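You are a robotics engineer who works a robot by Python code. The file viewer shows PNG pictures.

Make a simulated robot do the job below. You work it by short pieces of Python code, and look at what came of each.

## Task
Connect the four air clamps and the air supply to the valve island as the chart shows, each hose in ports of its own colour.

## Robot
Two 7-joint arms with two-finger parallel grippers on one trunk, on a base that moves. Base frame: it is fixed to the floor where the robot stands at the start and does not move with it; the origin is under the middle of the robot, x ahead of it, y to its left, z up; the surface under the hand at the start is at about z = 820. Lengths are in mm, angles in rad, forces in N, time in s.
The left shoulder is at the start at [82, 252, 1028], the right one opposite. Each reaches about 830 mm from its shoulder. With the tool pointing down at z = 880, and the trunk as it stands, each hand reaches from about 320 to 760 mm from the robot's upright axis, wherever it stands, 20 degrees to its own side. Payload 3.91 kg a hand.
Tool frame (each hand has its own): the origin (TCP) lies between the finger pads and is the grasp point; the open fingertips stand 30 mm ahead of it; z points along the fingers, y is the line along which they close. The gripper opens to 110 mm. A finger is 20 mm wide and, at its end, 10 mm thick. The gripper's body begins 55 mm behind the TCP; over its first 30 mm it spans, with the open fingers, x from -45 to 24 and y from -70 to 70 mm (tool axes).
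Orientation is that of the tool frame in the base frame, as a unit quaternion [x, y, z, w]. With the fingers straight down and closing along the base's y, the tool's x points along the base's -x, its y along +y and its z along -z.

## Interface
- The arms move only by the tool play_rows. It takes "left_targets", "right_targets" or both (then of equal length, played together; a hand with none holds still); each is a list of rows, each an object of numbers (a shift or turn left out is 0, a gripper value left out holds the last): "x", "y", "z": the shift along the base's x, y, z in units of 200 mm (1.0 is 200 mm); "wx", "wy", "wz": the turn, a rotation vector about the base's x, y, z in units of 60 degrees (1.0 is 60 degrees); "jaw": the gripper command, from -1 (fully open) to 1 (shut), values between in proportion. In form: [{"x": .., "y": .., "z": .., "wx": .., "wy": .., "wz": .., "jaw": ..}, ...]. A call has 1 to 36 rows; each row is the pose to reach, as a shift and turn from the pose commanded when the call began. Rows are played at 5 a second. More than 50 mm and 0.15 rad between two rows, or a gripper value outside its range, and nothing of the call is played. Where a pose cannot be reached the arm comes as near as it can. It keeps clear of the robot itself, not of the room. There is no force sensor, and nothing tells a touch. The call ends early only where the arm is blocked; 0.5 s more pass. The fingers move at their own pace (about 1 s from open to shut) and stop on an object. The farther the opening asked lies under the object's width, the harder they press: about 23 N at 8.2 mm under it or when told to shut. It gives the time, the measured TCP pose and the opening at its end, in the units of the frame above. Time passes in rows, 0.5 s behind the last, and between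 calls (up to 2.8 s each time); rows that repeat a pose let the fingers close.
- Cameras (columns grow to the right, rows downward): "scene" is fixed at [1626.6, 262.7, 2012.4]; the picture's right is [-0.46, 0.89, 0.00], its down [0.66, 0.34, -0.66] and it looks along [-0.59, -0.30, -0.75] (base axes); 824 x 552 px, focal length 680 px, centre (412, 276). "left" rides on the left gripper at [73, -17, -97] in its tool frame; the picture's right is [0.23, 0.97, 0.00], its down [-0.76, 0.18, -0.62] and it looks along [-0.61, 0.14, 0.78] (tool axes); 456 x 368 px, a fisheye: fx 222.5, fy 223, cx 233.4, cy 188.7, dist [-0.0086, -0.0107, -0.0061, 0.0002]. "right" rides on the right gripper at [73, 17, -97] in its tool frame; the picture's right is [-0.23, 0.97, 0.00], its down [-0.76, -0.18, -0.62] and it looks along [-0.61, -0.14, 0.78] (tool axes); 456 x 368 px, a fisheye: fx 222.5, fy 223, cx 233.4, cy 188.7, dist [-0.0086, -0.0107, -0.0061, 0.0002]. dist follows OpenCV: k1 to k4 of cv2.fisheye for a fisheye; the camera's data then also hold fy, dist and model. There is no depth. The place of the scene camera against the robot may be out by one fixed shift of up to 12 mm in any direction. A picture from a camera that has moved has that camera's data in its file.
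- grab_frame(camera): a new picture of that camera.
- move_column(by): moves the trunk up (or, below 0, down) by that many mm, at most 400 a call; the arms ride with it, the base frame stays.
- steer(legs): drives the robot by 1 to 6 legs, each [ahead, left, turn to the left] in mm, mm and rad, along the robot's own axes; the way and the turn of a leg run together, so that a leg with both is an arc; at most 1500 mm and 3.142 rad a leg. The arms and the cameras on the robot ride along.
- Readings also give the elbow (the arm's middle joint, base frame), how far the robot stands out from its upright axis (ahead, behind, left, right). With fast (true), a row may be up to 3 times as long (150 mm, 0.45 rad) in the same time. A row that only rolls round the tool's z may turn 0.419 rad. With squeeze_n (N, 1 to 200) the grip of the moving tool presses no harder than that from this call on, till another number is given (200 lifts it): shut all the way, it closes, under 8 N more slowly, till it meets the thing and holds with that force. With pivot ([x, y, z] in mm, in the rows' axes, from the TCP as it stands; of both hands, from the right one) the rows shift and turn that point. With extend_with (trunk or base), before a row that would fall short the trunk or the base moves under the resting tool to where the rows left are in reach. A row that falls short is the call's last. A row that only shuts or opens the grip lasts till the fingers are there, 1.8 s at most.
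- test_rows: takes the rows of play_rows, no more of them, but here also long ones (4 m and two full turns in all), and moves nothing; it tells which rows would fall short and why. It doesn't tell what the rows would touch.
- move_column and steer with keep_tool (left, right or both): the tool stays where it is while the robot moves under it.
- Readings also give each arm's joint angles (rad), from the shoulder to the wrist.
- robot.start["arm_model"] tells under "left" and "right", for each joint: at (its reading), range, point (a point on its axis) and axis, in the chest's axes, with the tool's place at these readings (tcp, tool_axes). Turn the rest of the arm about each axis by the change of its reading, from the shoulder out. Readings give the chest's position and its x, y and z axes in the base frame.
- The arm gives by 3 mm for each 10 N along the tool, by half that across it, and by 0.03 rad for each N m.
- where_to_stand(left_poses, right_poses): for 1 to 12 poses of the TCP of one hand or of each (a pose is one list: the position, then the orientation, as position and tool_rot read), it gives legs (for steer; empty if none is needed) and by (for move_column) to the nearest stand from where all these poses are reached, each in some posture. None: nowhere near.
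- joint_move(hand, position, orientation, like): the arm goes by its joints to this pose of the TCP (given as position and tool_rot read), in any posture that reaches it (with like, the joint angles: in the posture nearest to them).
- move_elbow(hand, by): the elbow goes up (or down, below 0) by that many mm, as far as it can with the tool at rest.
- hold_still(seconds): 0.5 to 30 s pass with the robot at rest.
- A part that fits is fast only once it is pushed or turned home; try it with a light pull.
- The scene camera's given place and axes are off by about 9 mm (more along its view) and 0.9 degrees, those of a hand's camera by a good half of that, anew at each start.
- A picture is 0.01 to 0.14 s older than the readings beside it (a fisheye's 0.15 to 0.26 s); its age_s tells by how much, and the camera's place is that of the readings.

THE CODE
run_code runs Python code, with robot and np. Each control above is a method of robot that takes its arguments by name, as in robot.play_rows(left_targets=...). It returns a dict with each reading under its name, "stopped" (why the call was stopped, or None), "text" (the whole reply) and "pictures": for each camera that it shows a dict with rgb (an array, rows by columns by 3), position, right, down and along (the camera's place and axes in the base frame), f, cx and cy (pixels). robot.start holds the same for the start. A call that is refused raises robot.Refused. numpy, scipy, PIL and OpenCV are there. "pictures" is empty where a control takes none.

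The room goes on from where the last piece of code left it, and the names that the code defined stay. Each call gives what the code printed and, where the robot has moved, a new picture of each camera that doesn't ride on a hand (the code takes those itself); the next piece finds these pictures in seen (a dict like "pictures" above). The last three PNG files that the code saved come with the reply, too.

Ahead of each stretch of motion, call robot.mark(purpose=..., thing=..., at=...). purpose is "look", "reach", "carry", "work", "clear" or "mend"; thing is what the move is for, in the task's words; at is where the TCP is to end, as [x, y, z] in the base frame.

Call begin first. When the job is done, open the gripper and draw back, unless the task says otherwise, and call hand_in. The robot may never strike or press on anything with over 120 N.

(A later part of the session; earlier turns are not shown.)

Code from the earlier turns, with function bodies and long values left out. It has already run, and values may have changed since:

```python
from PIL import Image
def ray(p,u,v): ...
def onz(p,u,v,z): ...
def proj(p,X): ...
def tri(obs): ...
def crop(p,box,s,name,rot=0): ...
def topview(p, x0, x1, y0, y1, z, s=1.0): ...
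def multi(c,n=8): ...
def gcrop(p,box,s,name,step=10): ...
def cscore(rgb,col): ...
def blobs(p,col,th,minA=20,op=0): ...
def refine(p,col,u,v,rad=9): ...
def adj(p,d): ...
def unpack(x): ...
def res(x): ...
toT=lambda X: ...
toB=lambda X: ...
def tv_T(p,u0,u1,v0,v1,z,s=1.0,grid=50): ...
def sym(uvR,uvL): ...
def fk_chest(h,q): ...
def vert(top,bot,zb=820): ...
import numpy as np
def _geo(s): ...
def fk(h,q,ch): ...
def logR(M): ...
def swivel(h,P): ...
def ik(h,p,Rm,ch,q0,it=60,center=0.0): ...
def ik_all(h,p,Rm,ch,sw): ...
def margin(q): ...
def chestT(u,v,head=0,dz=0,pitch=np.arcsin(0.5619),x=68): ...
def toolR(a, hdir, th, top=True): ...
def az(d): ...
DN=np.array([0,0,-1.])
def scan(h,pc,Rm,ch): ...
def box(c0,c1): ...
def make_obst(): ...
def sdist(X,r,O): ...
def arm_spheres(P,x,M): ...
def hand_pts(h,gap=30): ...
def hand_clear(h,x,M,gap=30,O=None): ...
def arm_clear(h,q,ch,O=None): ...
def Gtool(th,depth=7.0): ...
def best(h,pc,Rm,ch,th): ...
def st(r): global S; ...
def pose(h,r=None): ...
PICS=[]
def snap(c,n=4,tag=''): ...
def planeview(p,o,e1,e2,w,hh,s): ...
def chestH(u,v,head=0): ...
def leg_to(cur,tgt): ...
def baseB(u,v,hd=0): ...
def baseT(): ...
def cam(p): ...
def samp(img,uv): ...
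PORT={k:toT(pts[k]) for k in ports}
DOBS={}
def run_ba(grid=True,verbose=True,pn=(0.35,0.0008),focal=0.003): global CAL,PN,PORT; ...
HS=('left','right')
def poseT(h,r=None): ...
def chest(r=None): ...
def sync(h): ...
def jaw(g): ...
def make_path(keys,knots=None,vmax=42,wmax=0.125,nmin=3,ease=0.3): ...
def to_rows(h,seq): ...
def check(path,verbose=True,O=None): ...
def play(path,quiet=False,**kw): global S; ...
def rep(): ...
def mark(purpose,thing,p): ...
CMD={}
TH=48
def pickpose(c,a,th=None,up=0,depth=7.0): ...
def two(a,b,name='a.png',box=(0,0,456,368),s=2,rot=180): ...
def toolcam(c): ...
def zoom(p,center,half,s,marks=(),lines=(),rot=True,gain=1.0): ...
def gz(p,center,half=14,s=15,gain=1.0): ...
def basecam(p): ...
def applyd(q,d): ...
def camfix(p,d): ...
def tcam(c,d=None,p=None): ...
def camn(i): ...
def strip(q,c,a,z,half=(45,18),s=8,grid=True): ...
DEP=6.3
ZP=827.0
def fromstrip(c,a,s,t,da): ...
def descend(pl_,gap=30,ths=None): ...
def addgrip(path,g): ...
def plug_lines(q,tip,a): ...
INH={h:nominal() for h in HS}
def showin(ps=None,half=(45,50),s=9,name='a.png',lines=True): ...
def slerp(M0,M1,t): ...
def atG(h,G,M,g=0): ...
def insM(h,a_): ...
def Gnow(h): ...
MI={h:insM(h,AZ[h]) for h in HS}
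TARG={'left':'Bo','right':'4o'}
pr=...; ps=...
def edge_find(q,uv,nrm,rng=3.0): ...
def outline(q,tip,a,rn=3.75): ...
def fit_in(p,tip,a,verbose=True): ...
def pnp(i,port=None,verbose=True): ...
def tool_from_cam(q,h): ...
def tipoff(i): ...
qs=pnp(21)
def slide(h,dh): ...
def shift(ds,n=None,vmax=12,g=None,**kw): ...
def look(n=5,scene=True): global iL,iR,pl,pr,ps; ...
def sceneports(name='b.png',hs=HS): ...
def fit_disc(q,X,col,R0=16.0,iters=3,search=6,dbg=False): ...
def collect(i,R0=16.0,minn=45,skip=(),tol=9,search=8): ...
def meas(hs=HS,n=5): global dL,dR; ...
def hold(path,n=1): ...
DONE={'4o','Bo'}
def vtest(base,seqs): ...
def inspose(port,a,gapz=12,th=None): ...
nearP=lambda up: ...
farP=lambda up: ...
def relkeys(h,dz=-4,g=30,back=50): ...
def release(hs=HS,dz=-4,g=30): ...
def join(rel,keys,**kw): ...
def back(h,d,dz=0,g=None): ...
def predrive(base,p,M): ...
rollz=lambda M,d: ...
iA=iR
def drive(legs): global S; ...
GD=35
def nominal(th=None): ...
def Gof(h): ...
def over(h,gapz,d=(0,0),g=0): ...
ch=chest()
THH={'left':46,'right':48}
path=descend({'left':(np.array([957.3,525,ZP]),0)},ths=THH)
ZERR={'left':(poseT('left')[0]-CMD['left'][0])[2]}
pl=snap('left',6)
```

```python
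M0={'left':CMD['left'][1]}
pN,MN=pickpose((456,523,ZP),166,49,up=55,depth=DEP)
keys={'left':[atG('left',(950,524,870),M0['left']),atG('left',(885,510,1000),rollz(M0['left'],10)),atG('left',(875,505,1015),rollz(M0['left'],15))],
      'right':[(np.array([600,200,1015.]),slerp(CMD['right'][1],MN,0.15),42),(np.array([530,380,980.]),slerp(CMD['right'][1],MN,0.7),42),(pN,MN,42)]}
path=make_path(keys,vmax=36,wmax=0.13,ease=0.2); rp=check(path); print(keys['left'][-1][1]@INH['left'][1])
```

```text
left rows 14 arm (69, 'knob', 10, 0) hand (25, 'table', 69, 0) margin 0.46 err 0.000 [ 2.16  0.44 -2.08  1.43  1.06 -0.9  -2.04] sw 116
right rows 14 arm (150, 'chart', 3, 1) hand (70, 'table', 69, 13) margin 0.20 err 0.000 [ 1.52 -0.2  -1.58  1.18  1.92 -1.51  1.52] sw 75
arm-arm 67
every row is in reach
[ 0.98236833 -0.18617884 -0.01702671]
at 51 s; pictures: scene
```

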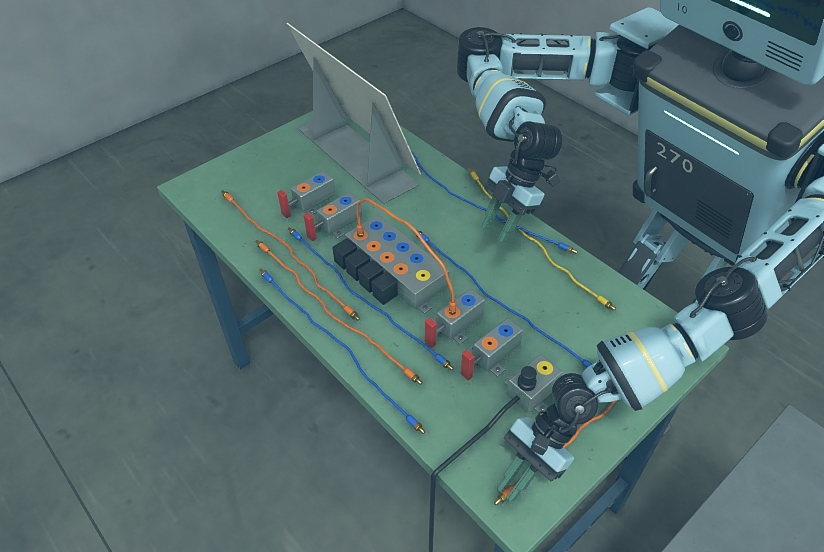

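```python
keys['left']=[atG('left',(950,524,870),M0['left']),atG('left',(885,510,1000),rollz(M0['left'],-10)),atG('left',(875,505,1015),rollz(M0['left'],-15))]
path=make_path(keys,vmax=36,wmax=0.13,ease=0.2); rp=check(path)
mark('reach','second orange hose, near end',pN-[0,0,55])
play(path); look(5); two(pl,pr,'a.png')
Image.fromarray(np.vstack([strip(cam(pr),(455,525),180,ZP),strip(cam(ps),(455,525),180,ZP)])).save('b.png')
```

```text
left rows 14 arm (69, 'knob', 10, 0) hand (25, 'table', 69, 0) margin 0.46 err 0.000 [ 2.1   0.48 -1.98  1.44  1.02 -0.95 -1.56] sw 110
right rows 14 arm (150, 'chart', 3, 1) hand (70, 'table', 69, 13) margin 0.20 err 0.000 [ 1.52 -0.2  -1.58  1.18  1.92 -1.51  1.52] sw 75
arm-arm 66
every row is in reach
["left joints allow a turn about the tool's z of: [1.571, -5.411]", "right joints allow a turn about the tool's z of: [1.571, -4.538]"]
left p [ 860.6  505.3 1037.7] err [-0.4 -1.1  0.6] [ 4. -2. -1.] gap 12.9 q [ 2.14  0.46 -2.04  1.43  1.04 -0.92 -1.53] sw 114 clr 192 knob
right p [469.9 518.5 905.8] err [ 1.3 -1.4  0.9] [ 3. -1.  3.] gap 41.0 q [ 1.51 -0.2  -1.56  1.18  1.9  -1.53  1.51] sw 74 clr 150 table
t 54.2 chest [ 184.1  379.8 1209.4]
at 54 s; pictures: scene, a.png, b.png
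```

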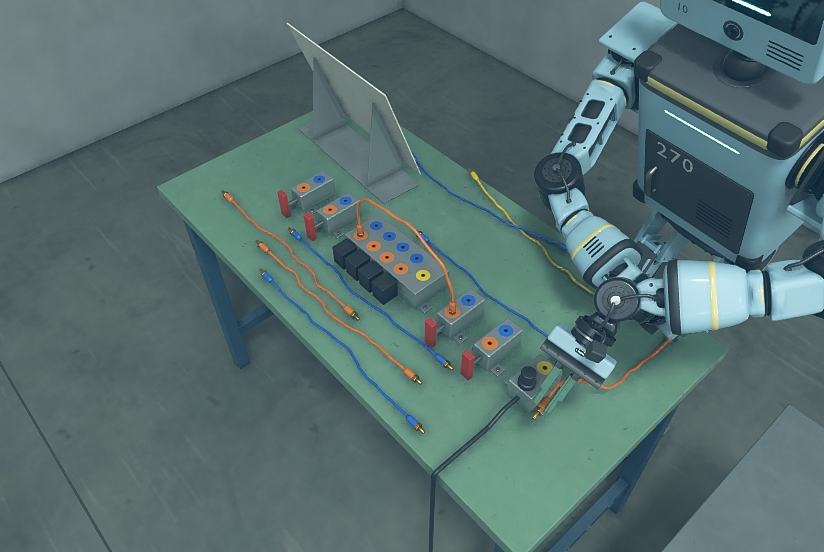

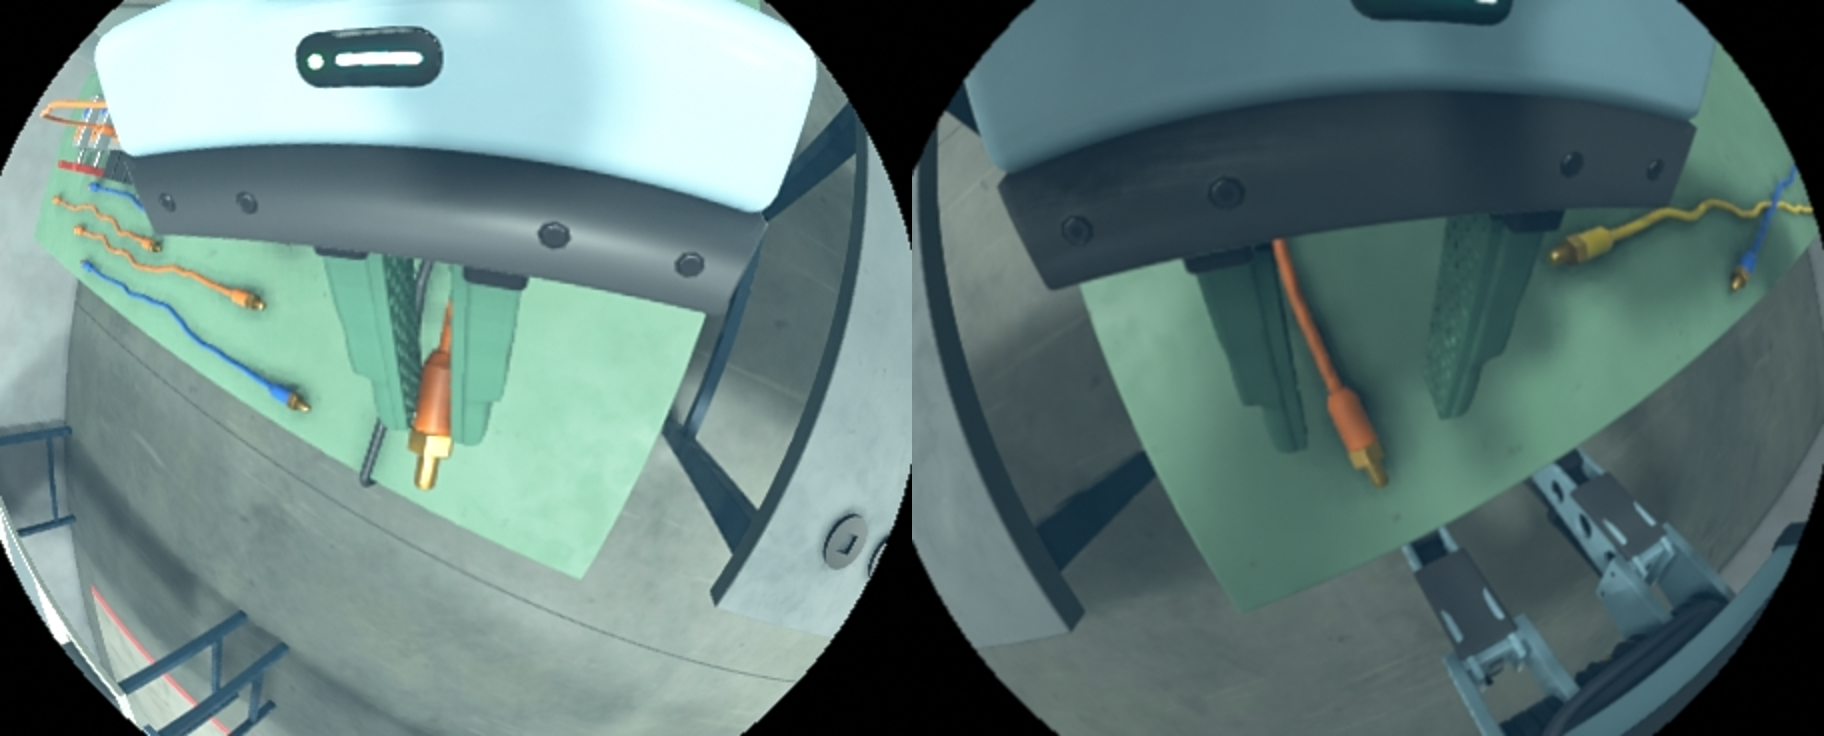

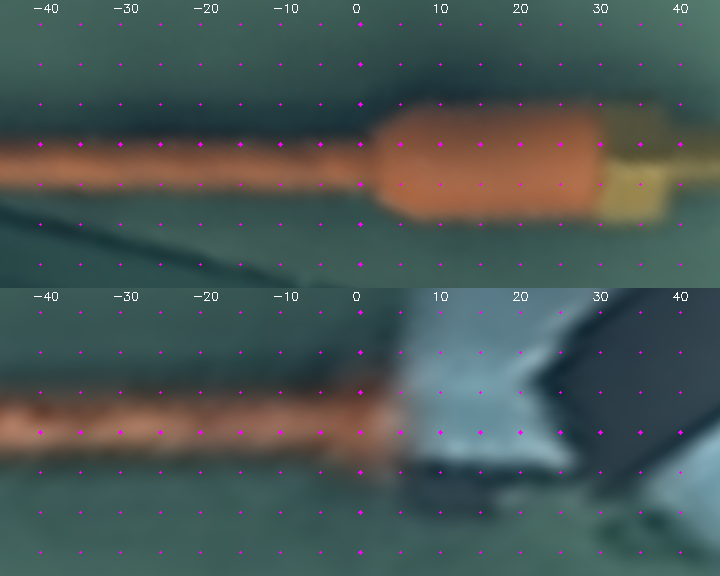

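```python
THH['right']=49
path=descend({'right':(np.array([438.3,526.8,ZP]),167)},gap=32,ths=THH); rp=check(path)
ok='every row' in robot.test_rows(right_targets=to_rows('right',path['right']))['text']
if ok:
    play(addgrip(path,0)); INH['right']=nominal(49); ZERR['right']=(poseT('right')[0]-CMD['right'][0])[2]
    pr=snap('right',6); showin([pl,pr]); fit_in(pr,*INH['right'])
```

```text
right rows 4 arm (95, 'table', 10, 3) hand (15, 'table', 69, 3) margin 0.17 err 0.000 [ 1.42 -0.23 -1.63  1.11  1.84 -1.47  1.45] sw 73
arm-arm 80
every row is in reach
["right joints allow a turn about the tool's z of: [1.571, -4.363]"]
left p [ 860.6  505.  1037.3] err [-0.4 -1.4  0.2] [ 4. -2. -1.] gap 12.9 q [ 2.14  0.46 -2.04  1.43  1.04 -0.92 -1.53] sw 114 clr 192 knob
right p [452.5 522.4 849.3] err [ 1.5 -1.5 -0.6] [3. 5. 4.] gap 13.3 q [ 1.41 -0.23 -1.62  1.1   1.83 -1.48  1.44] sw 72 clr 93 table
t 56.0 chest [ 184.1  379.5 1209.4]
right tip [22.2  -0.54 49.65] dia 7.31 hex [ 0.04 -0.01] sd 0.1 0.05 0.04
at 56 s; pictures: scene, a.png
```

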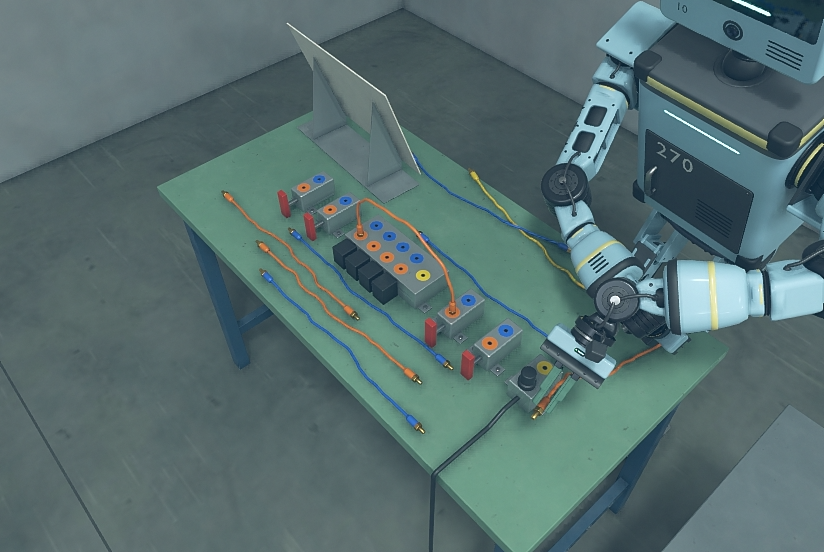

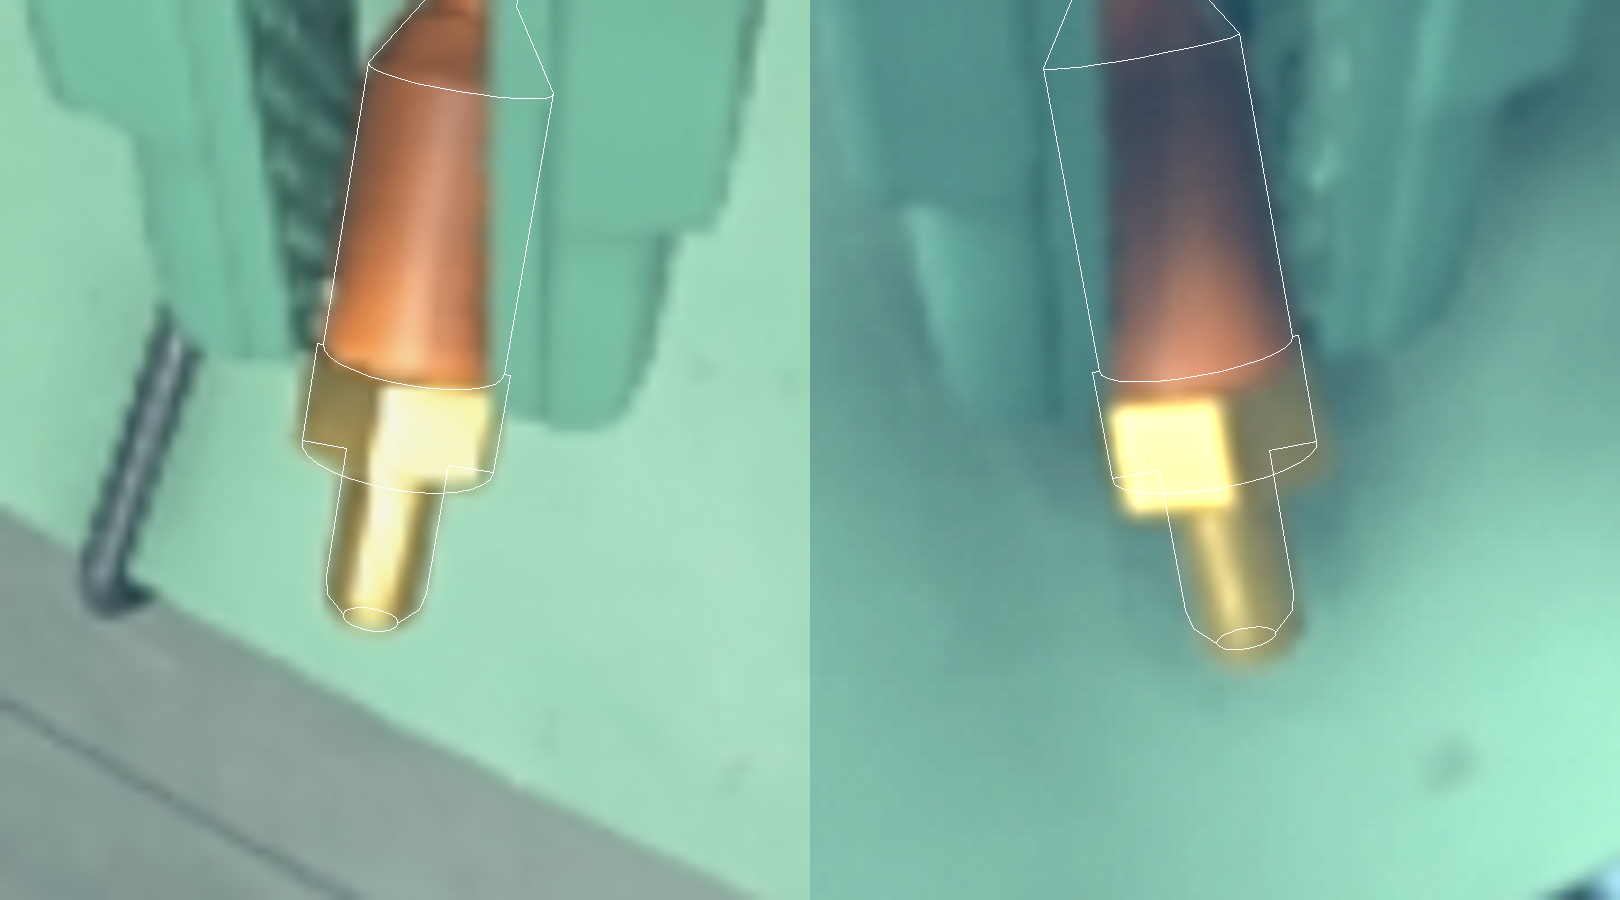

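```python
INH['right']=(np.array([22.2,-0.5,49.65]),INH['right'][1]); INH['left']=(INH['left'][0]+[0,0,0],INH['left'][1])
slide('left',ZERR['left']*0.7); slide('right',ZERR['right']*0.7)
TARG={'left':'Ao','right':'2o'}; AZ={'left':-8,'right':-10}; MI={h:insM(h,AZ[h]) for h in HS}
MR0=CMD['right'][1]; ML0=M0['left']
keys={'left':[atG('left',(855,500,1012),rollz(ML0,-35)),atG('left',(800,455,1005),rollz(ML0,-85)),atG('left',(745,365,985),slerp(rollz(ML0,-85),MI['left'],0.58)),atG('left',(738,305,962),slerp(rollz(ML0,-85),MI['left'],0.95)),over('left',22,(-4,0)),over('left',7)],
      'right':[atG('right',(445,495,880),slerp(MR0,MI['right'],0.08)),atG('right',(505,260,950),slerp(MR0,MI['right'],0.4)),atG('right',(610,45,962),slerp(MR0,MI['right'],0.75)),atG('right',(705,-25,952),slerp(MR0,MI['right'],0.97)),over('right',22,(-4,0)),over('right',7)]}
path=hold(make_path(keys,vmax=42,wmax=0.14,ease=0.15)); rp=check(path)
print([int(np.linalg.norm(a[0]+a[1]@Gof('left')-b[0]-b[1]@Gof('right'))) for a,b in zip(path['left'],path['right'])])
```

```text
left rows 29 arm (120, 'clA', 10, 28) hand (40, 'clA', 70, 28) margin 0.50 err 0.000 [ 1.48  0.11 -1.45  1.44  0.37 -1.35  1.33] sw 71
right rows 29 arm (98, 'chart', 6, 28) hand (20, 'table', 69, 0) margin 0.18 err 0.000 [ 1.65  1.02 -1.68  1.71  0.53 -0.82  1.28] sw 97
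arm-arm 76
every row is in reach
[472, 464, 452, 437, 422, 407, 393, 380, 371, 364, 360, 357, 354, 352, 350, 349, 349, 349, 348, 347, 344, 341, 337, 333, 327, 325, 325, 325, 325]
at 56 s; pictures: scene
```

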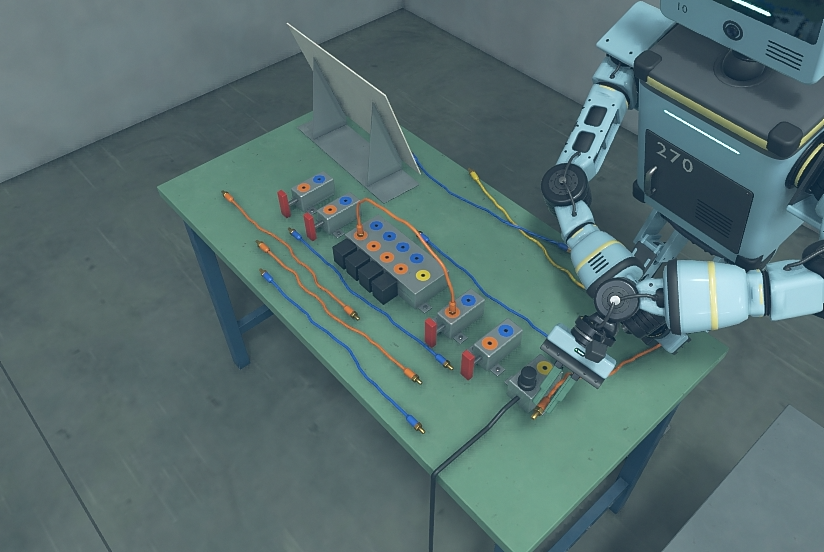

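```python
def collect(i,R0=16.0,minn=45,skip=(),tol=9,search=8):
    p=PICS[i]; q=cam(p); o={}
    for k,X in PORT.items():
        if k in skip: continue
        d=X-q['position']; D=np.linalg.norm(d); d/=D
        if d@q['along']<0.5 or -d[2]<0.2: continue
        f=fit_disc(q,X,k[1],R0,iters=4,search=search)
        if f and f['n']>=minn and abs(f['r']-15.7)<1.0 and np.linalg.norm(f['X']-X)<tol: o[k]=(f['uv'],0.15 if f['n']>66 else 0.3 if f['n']>54 else 0.5)
    DOBS[i]=o; return list(o)
def tipoff(i):
    h=PICS[i]['cam']; q=pnp(i,TARG[h]); x,M=tool_from_cam(q,h); tip=x+M@INH[h][0]; d=tip-PORT[TARG[h]]
    print(h,TARG[h],'tip-port',d.round(2),'axis',(M@INH[h][1]).round(3),'tcp-cmd',(x-CMD[h][0]).round(2)); QQ[h]=q; return d
QQ={}
def showin(ps_=None,half=(45,50),s=9,name='a.png',lines=True):
    ims=[]
    for p in (ps_ or (pl,pr)):
        h=p['cam']; q=tcam(h); tip,a=INH[h]; c=proj(q,tip-8*a)
        sub=p['rgb'][int(c[1])-40:int(c[1])+40,int(c[0])-40:int(c[0])+40]
        ims.append(zoom(p,c,half,s,lines=plug_lines(q,tip,a) if lines else (),gain=min(2.0,235/np.percentile(sub,98))))
    Image.fromarray(np.hstack(ims)).save(name)
def meas(hs=HS,n=5):
    look(n); D={}
    for h,i in (('left',iL),('right',iR)):
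        if h in hs: collect(i,minn=36,skip=DONE); D[h]=tipoff(i)
    showin(); return D
def scenetips(D,name='b.png'):
    ims=[]
    for h,d in D.items():
        tip=PORT[TARG[h]]+d
        ims.append(zoom(ps,proj(qs,tip+[0,0,15]),(14,18),24,marks=[proj(qs,tip),proj(qs,tip+[0,0,44]),proj(qs,PORT[TARG[h]])],rot=False))
    Image.fromarray(np.hstack(ims)).save(name)
mark('carry','second orange hose',over('right',-14)[0])
play(path); D=meas(); scenetips(D); two(pl,pr,'c.png')
for p in (pl,pr): fit_in(p,*INH[p['cam']])
print(INH)
```

```text
["left joints allow a turn about the tool's z of: [4.014, -2.269]", "right joints allow a turn about the tool's z of: [3.491, -4.887]"]
left p [749.1 296.2 928.5] err [ 0.9 -0.3 -1.2] [-1.  1. -2.] gap 13.0 q [ 1.52  0.11 -1.5   1.44  0.41 -1.33  1.36] sw 75 clr 119 clA
right p [749.2 -28.  930.1] err [ 1.6 -0.7  0.3] [-2.  5.  1.] gap 13.2 q [ 1.68  1.02 -1.7   1.7   0.55 -0.81  1.28] sw 98 clr 96 chart
t 62.1 chest [ 184.7  379.4 1209.2]
 pnp ['Bb', 'Ab', 'Ao', 'Sy'] [-0.43  1.61 -2.03] [-0.7 -0.9 -0.8] res 0.07
left Ao tip-port [-0.32 -0.68  8.67] axis [-0.    -0.002 -1.   ] tcp-cmd [-0.3  -0.53  1.67]
 pnp ['Cb', '4b', '3b', '2b', '1b', '3o', '2o', '1o', 'Iy'] [-0.36  1.27 -1.57] [ 1.5 -0.  -0. ] res 0.09
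right 2o tip-port [-1.   -1.48  9.06] axis [-0.007 -0.001 -1.   ] tcp-cmd [-0.66 -1.42  2.21]
left tip [19.27  0.47 49.97] dia 8.44 hex [0.29 0.38] sd 0.13 0.1 0.09
right tip [22.53 -0.4  49.37] dia 7.87 hex [-0.17 -0.22] sd 0.17 0.12 0.06
{'left': (array([19.58712415,  0.049532  , 50.27442252]), array([0.7193398 , 0.        , 0.69465837])), 'right': (array([22.35322149, -0.43640407, 49.22494637]), array([0.75470958, 0.        , 0.65605903]))}
at 62 s; pictures: scene, a.png, b.png, c.png
```

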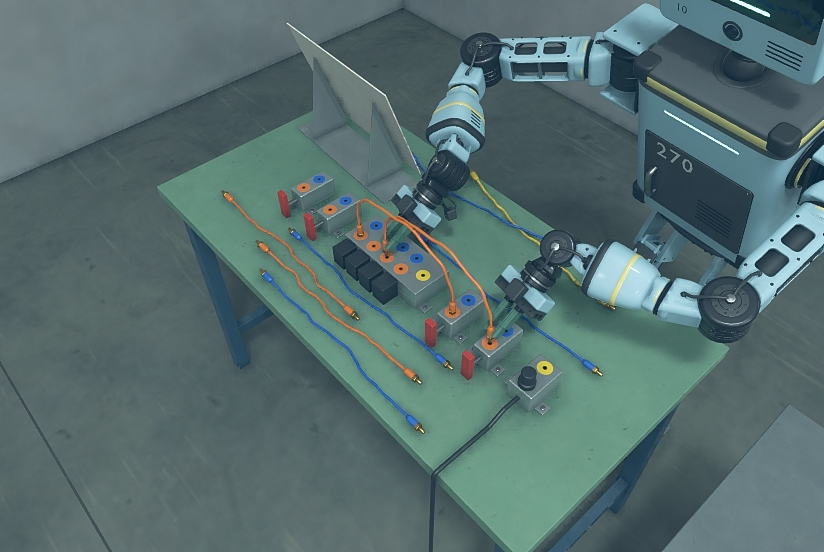

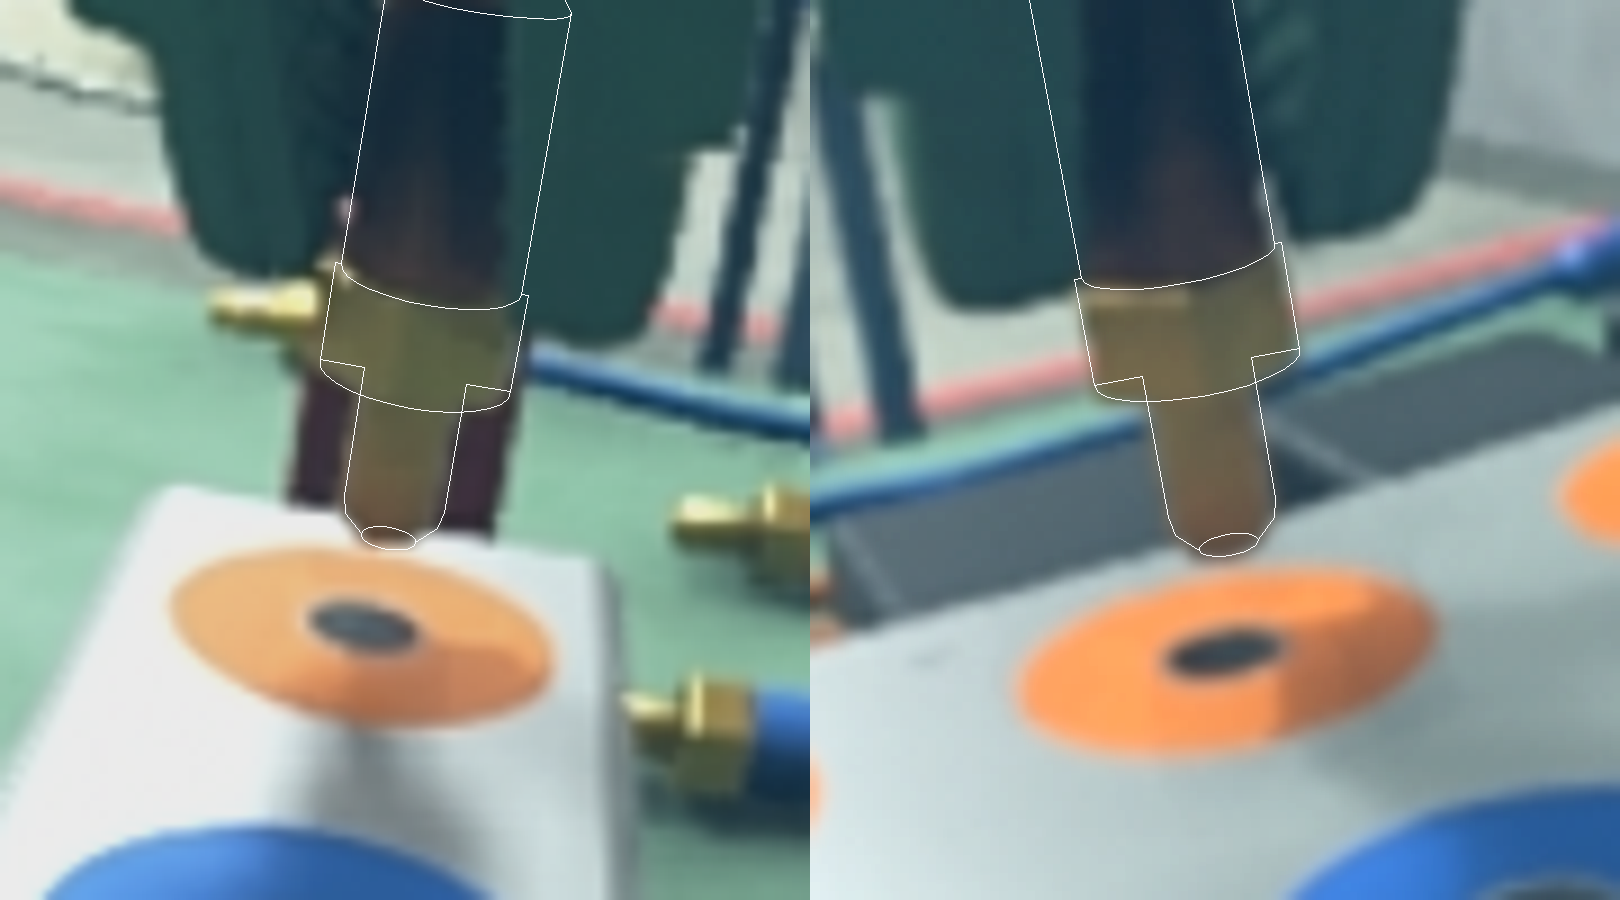

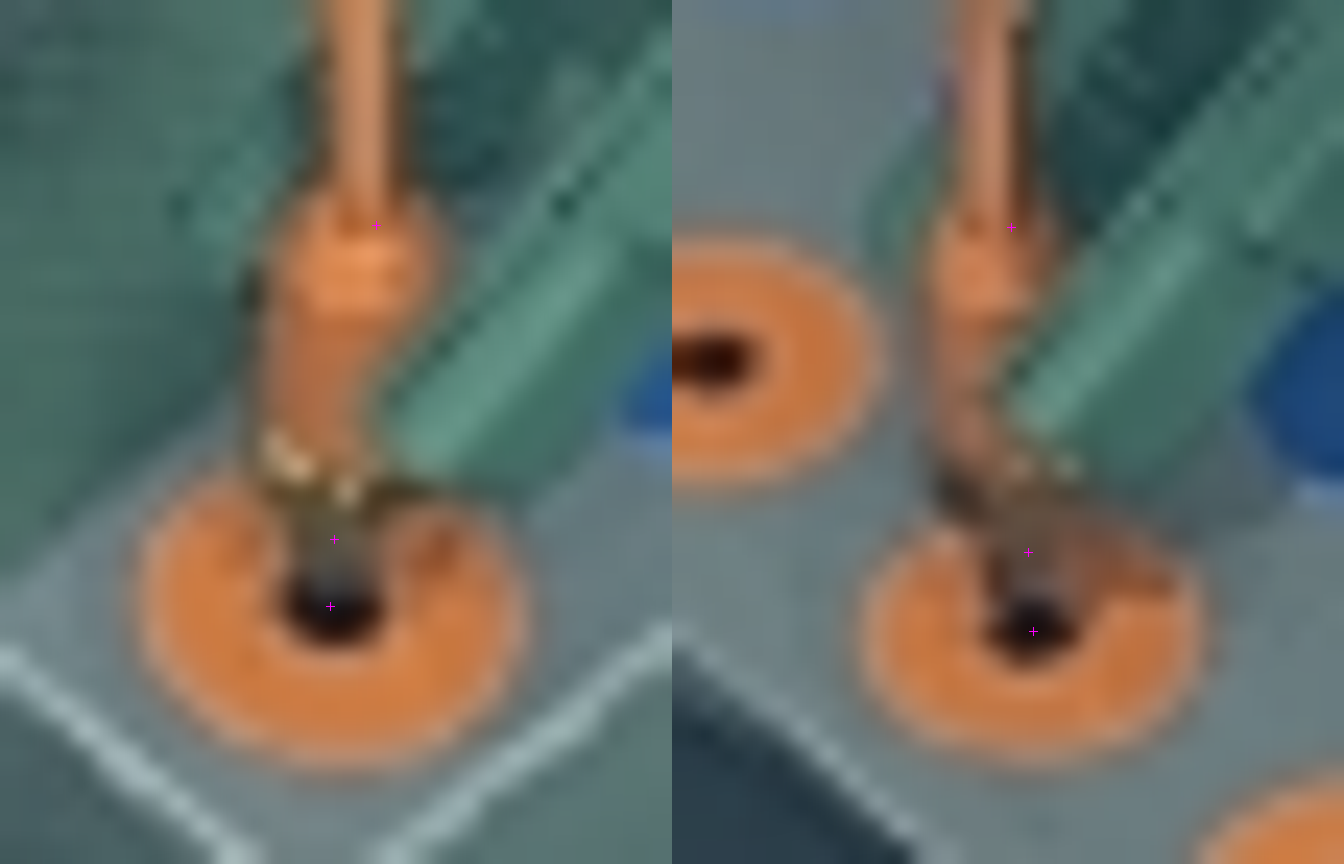

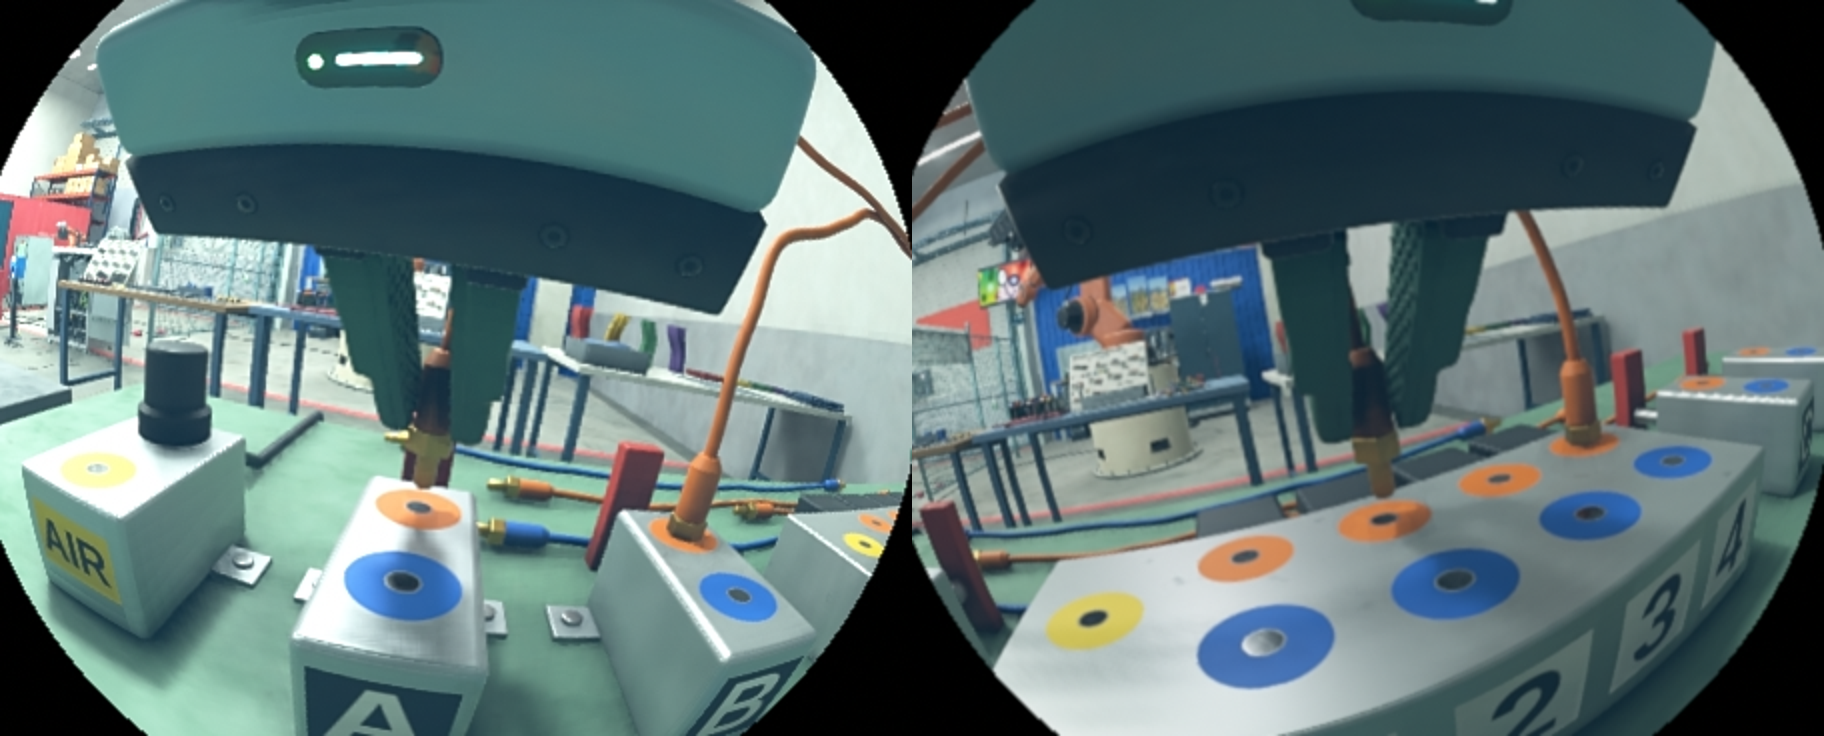

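```python
def ease_in(D,depth=6.5):
    path=shift({h:[[-d[0],-d[1],-d[2]+4],[-d[0],-d[1],-d[2]-depth]] for h,d in D.items()},n=5,vmax=4,ease=0.2); play(hold(path),quiet=True); return meas(tuple(D))
def press(hs=HS,more=15.5):
    path=shift({h:[0,0,-more] for h in hs},n=4,vmax=5,ease=0.2); play(hold(path),quiet=True); return meas(hs)
def pull(hs=HS,up=12.5):
    path=shift({h:[0,0,up[h] if isinstance(up,dict) else up] for h in hs},n=3,vmax=6,ease=0.2); play(hold(path),quiet=True); D=meas(hs); rep(); return D
D['left']=D['left']+[0.1,0.3,0]; D['right']=D['right']+[0.2,0.15,0]
mark('work','second orange hose',over('right',-14)[0])
D=ease_in(D); rep()
```

```text
["left joints allow a turn about the tool's z of: [3.84, -2.269]", "right joints allow a turn about the tool's z of: [3.491, -4.887]"]
 pnp ['Bb', 'Ab', 'Ao', 'Sy'] [-0.37  0.96  0.09] [-3.7 -0.4 -2. ] res 0.08
left Ao tip-port [ 0.24 -0.39 -4.97] axis [ 0.007 -0.002 -1.   ] tcp-cmd [-0.31 -0.6   3.04]
 pnp ['3b', '2b', '1b', '3o', '2o', '1o', 'Iy'] [-0.17  2.66  1.  ] [ 2.8  0.6 -2.5] res 0.07
right 2o tip-port [ 0.04 -0.17 -4.64] axis [ 0.    -0.002 -1.   ] tcp-cmd [-0.77 -1.4   3.91]
left p [747.6 297.  915.8] err [-0.8  0.1  1.3] [-0. -3. -3.] gap 13.0 q [ 1.5   0.11 -1.51  1.42  0.38 -1.31  1.37] sw 74 clr 106 clA
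right p [747.  -26.1 916.3] err [-1.4 -0.2  2.1] [-1. -4. -1.] gap 13.2 q [ 1.64  1.   -1.7   1.69  0.49 -0.8   1.32] sw 98 clr 97 chart
t 63.4 chest [ 183.9  379.6 1209.4]
at 63 s; pictures: scene, a.png
```

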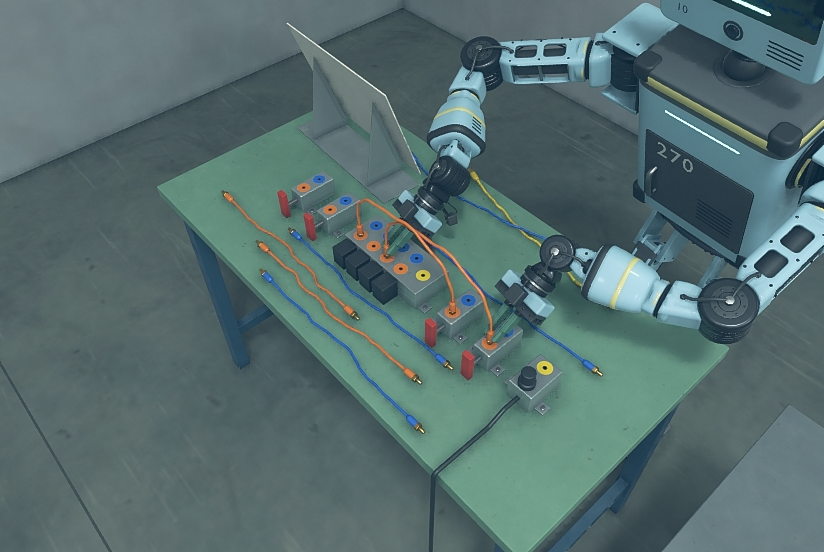

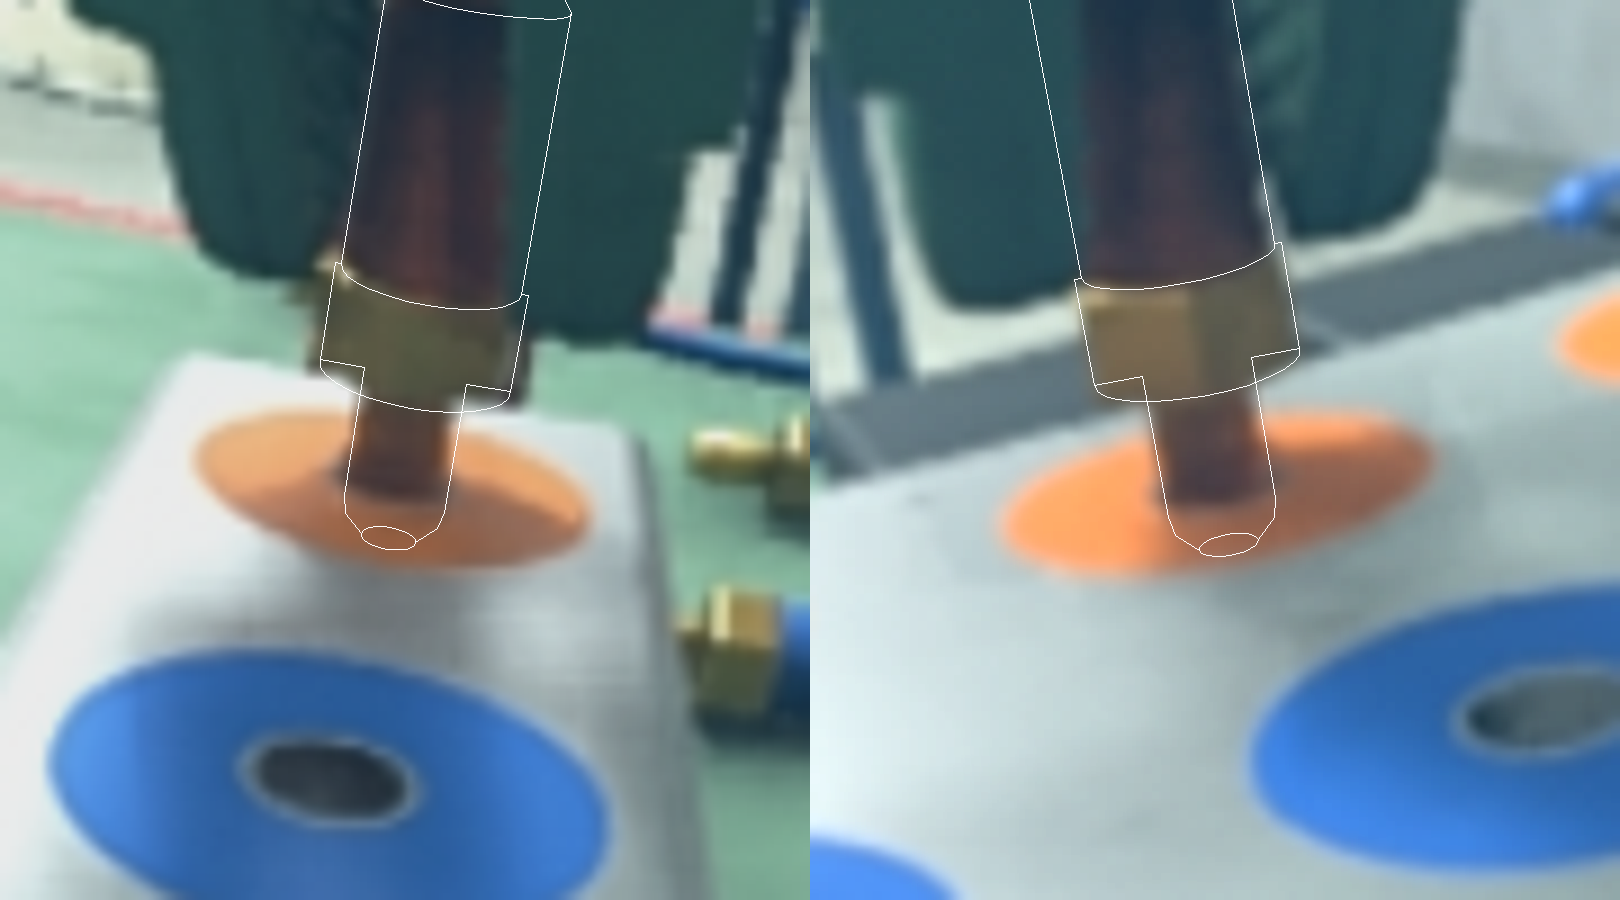

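```python
D=press(); rep(); showin(name='b.png')
if all(d[2]<-13.2 for d in D.values()):
    D=pull()
```

```text
["left joints allow a turn about the tool's z of: [5.061, -2.269]", "right joints allow a turn about the tool's z of: [3.491, -4.887]"]
 pnp ['Bb', 'Ab', 'Ao', 'Sy'] [-0.63 -1.62 -0.91] [ 1.1 -0.6  0.6] res 0.03
left Ao tip-port [  0.3   -0.41 -14.5 ] axis [ 0.02  -0.005 -1.   ] tcp-cmd [-0.89 -0.51  8.7 ]
 pnp ['1b', '2o', '1o'] [-0.73 -0.61 -0.25] [ 3.9  1.3 -0.7] res 0.08
right 2o tip-port [ -0.14  -0.19 -13.8 ] axis [ 0.012 -0.002 -1.   ] tcp-cmd [-1.53 -1.38  9.99]
left p [748.2 297.4 908.9] err [-0.2  0.5  9.9] [ -5. -21.  -1.] gap 13.0 q [ 1.48  0.1  -1.51  1.4   0.35 -1.28  1.38] sw 74 clr 98 clA
right p [748.3 -26.4 909.1] err [-0.1 -0.4 10.4] [ -2. -16.  -5.] gap 13.2 q [ 1.63  0.99 -1.72  1.66  0.45 -0.78  1.36] sw 99 clr 96 island
t 64.5 chest [ 179.8  381.  1209.3]
["left joints allow a turn about the tool's z of: [3.84, -2.269]", "right joints allow a turn about the tool's z of: [3.491, -4.887]"]
 pnp ['Bb', 'Ao', 'Sy'] [-0.33 -2.19 -0.18] [-0.4  0.  -2. ] res 0.11
left Ao tip-port [  0.05  -0.27 -14.7 ] axis [-0.004 -0.    -1.   ] tcp-cmd [ 0.01 -0.58 -3.45]
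 pnp ['3b', '1b', '3o', '2o', '1o'] [-1.43 -1.53  0.33] [-1.4  0.7  1.1] res 0.08
right 2o tip-port [  0.21  -0.15 -14.03] axis [-0.004  0.003 -1.   ] tcp-cmd [-0.41 -1.61 -2.38]
left p [748.  296.7 910. ] err [-0.4 -0.2 -1.5] [ 2.  3. -4.] gap 13.0 q [ 1.48  0.11 -1.5   1.41  0.38 -1.3   1.36] sw 74 clr 101 clA
right p [748.3 -26.4 910.1] err [-0.1 -0.4 -1.1] [2. 5. 1.] gap 13.2 q [ 1.65  1.   -1.72  1.68  0.49 -0.78  1.33] sw 99 clr 96 chart
t 65.6 chest [ 184.8  379.1 1210.1]
at 66 s; pictures: scene, b.png, a.png
```

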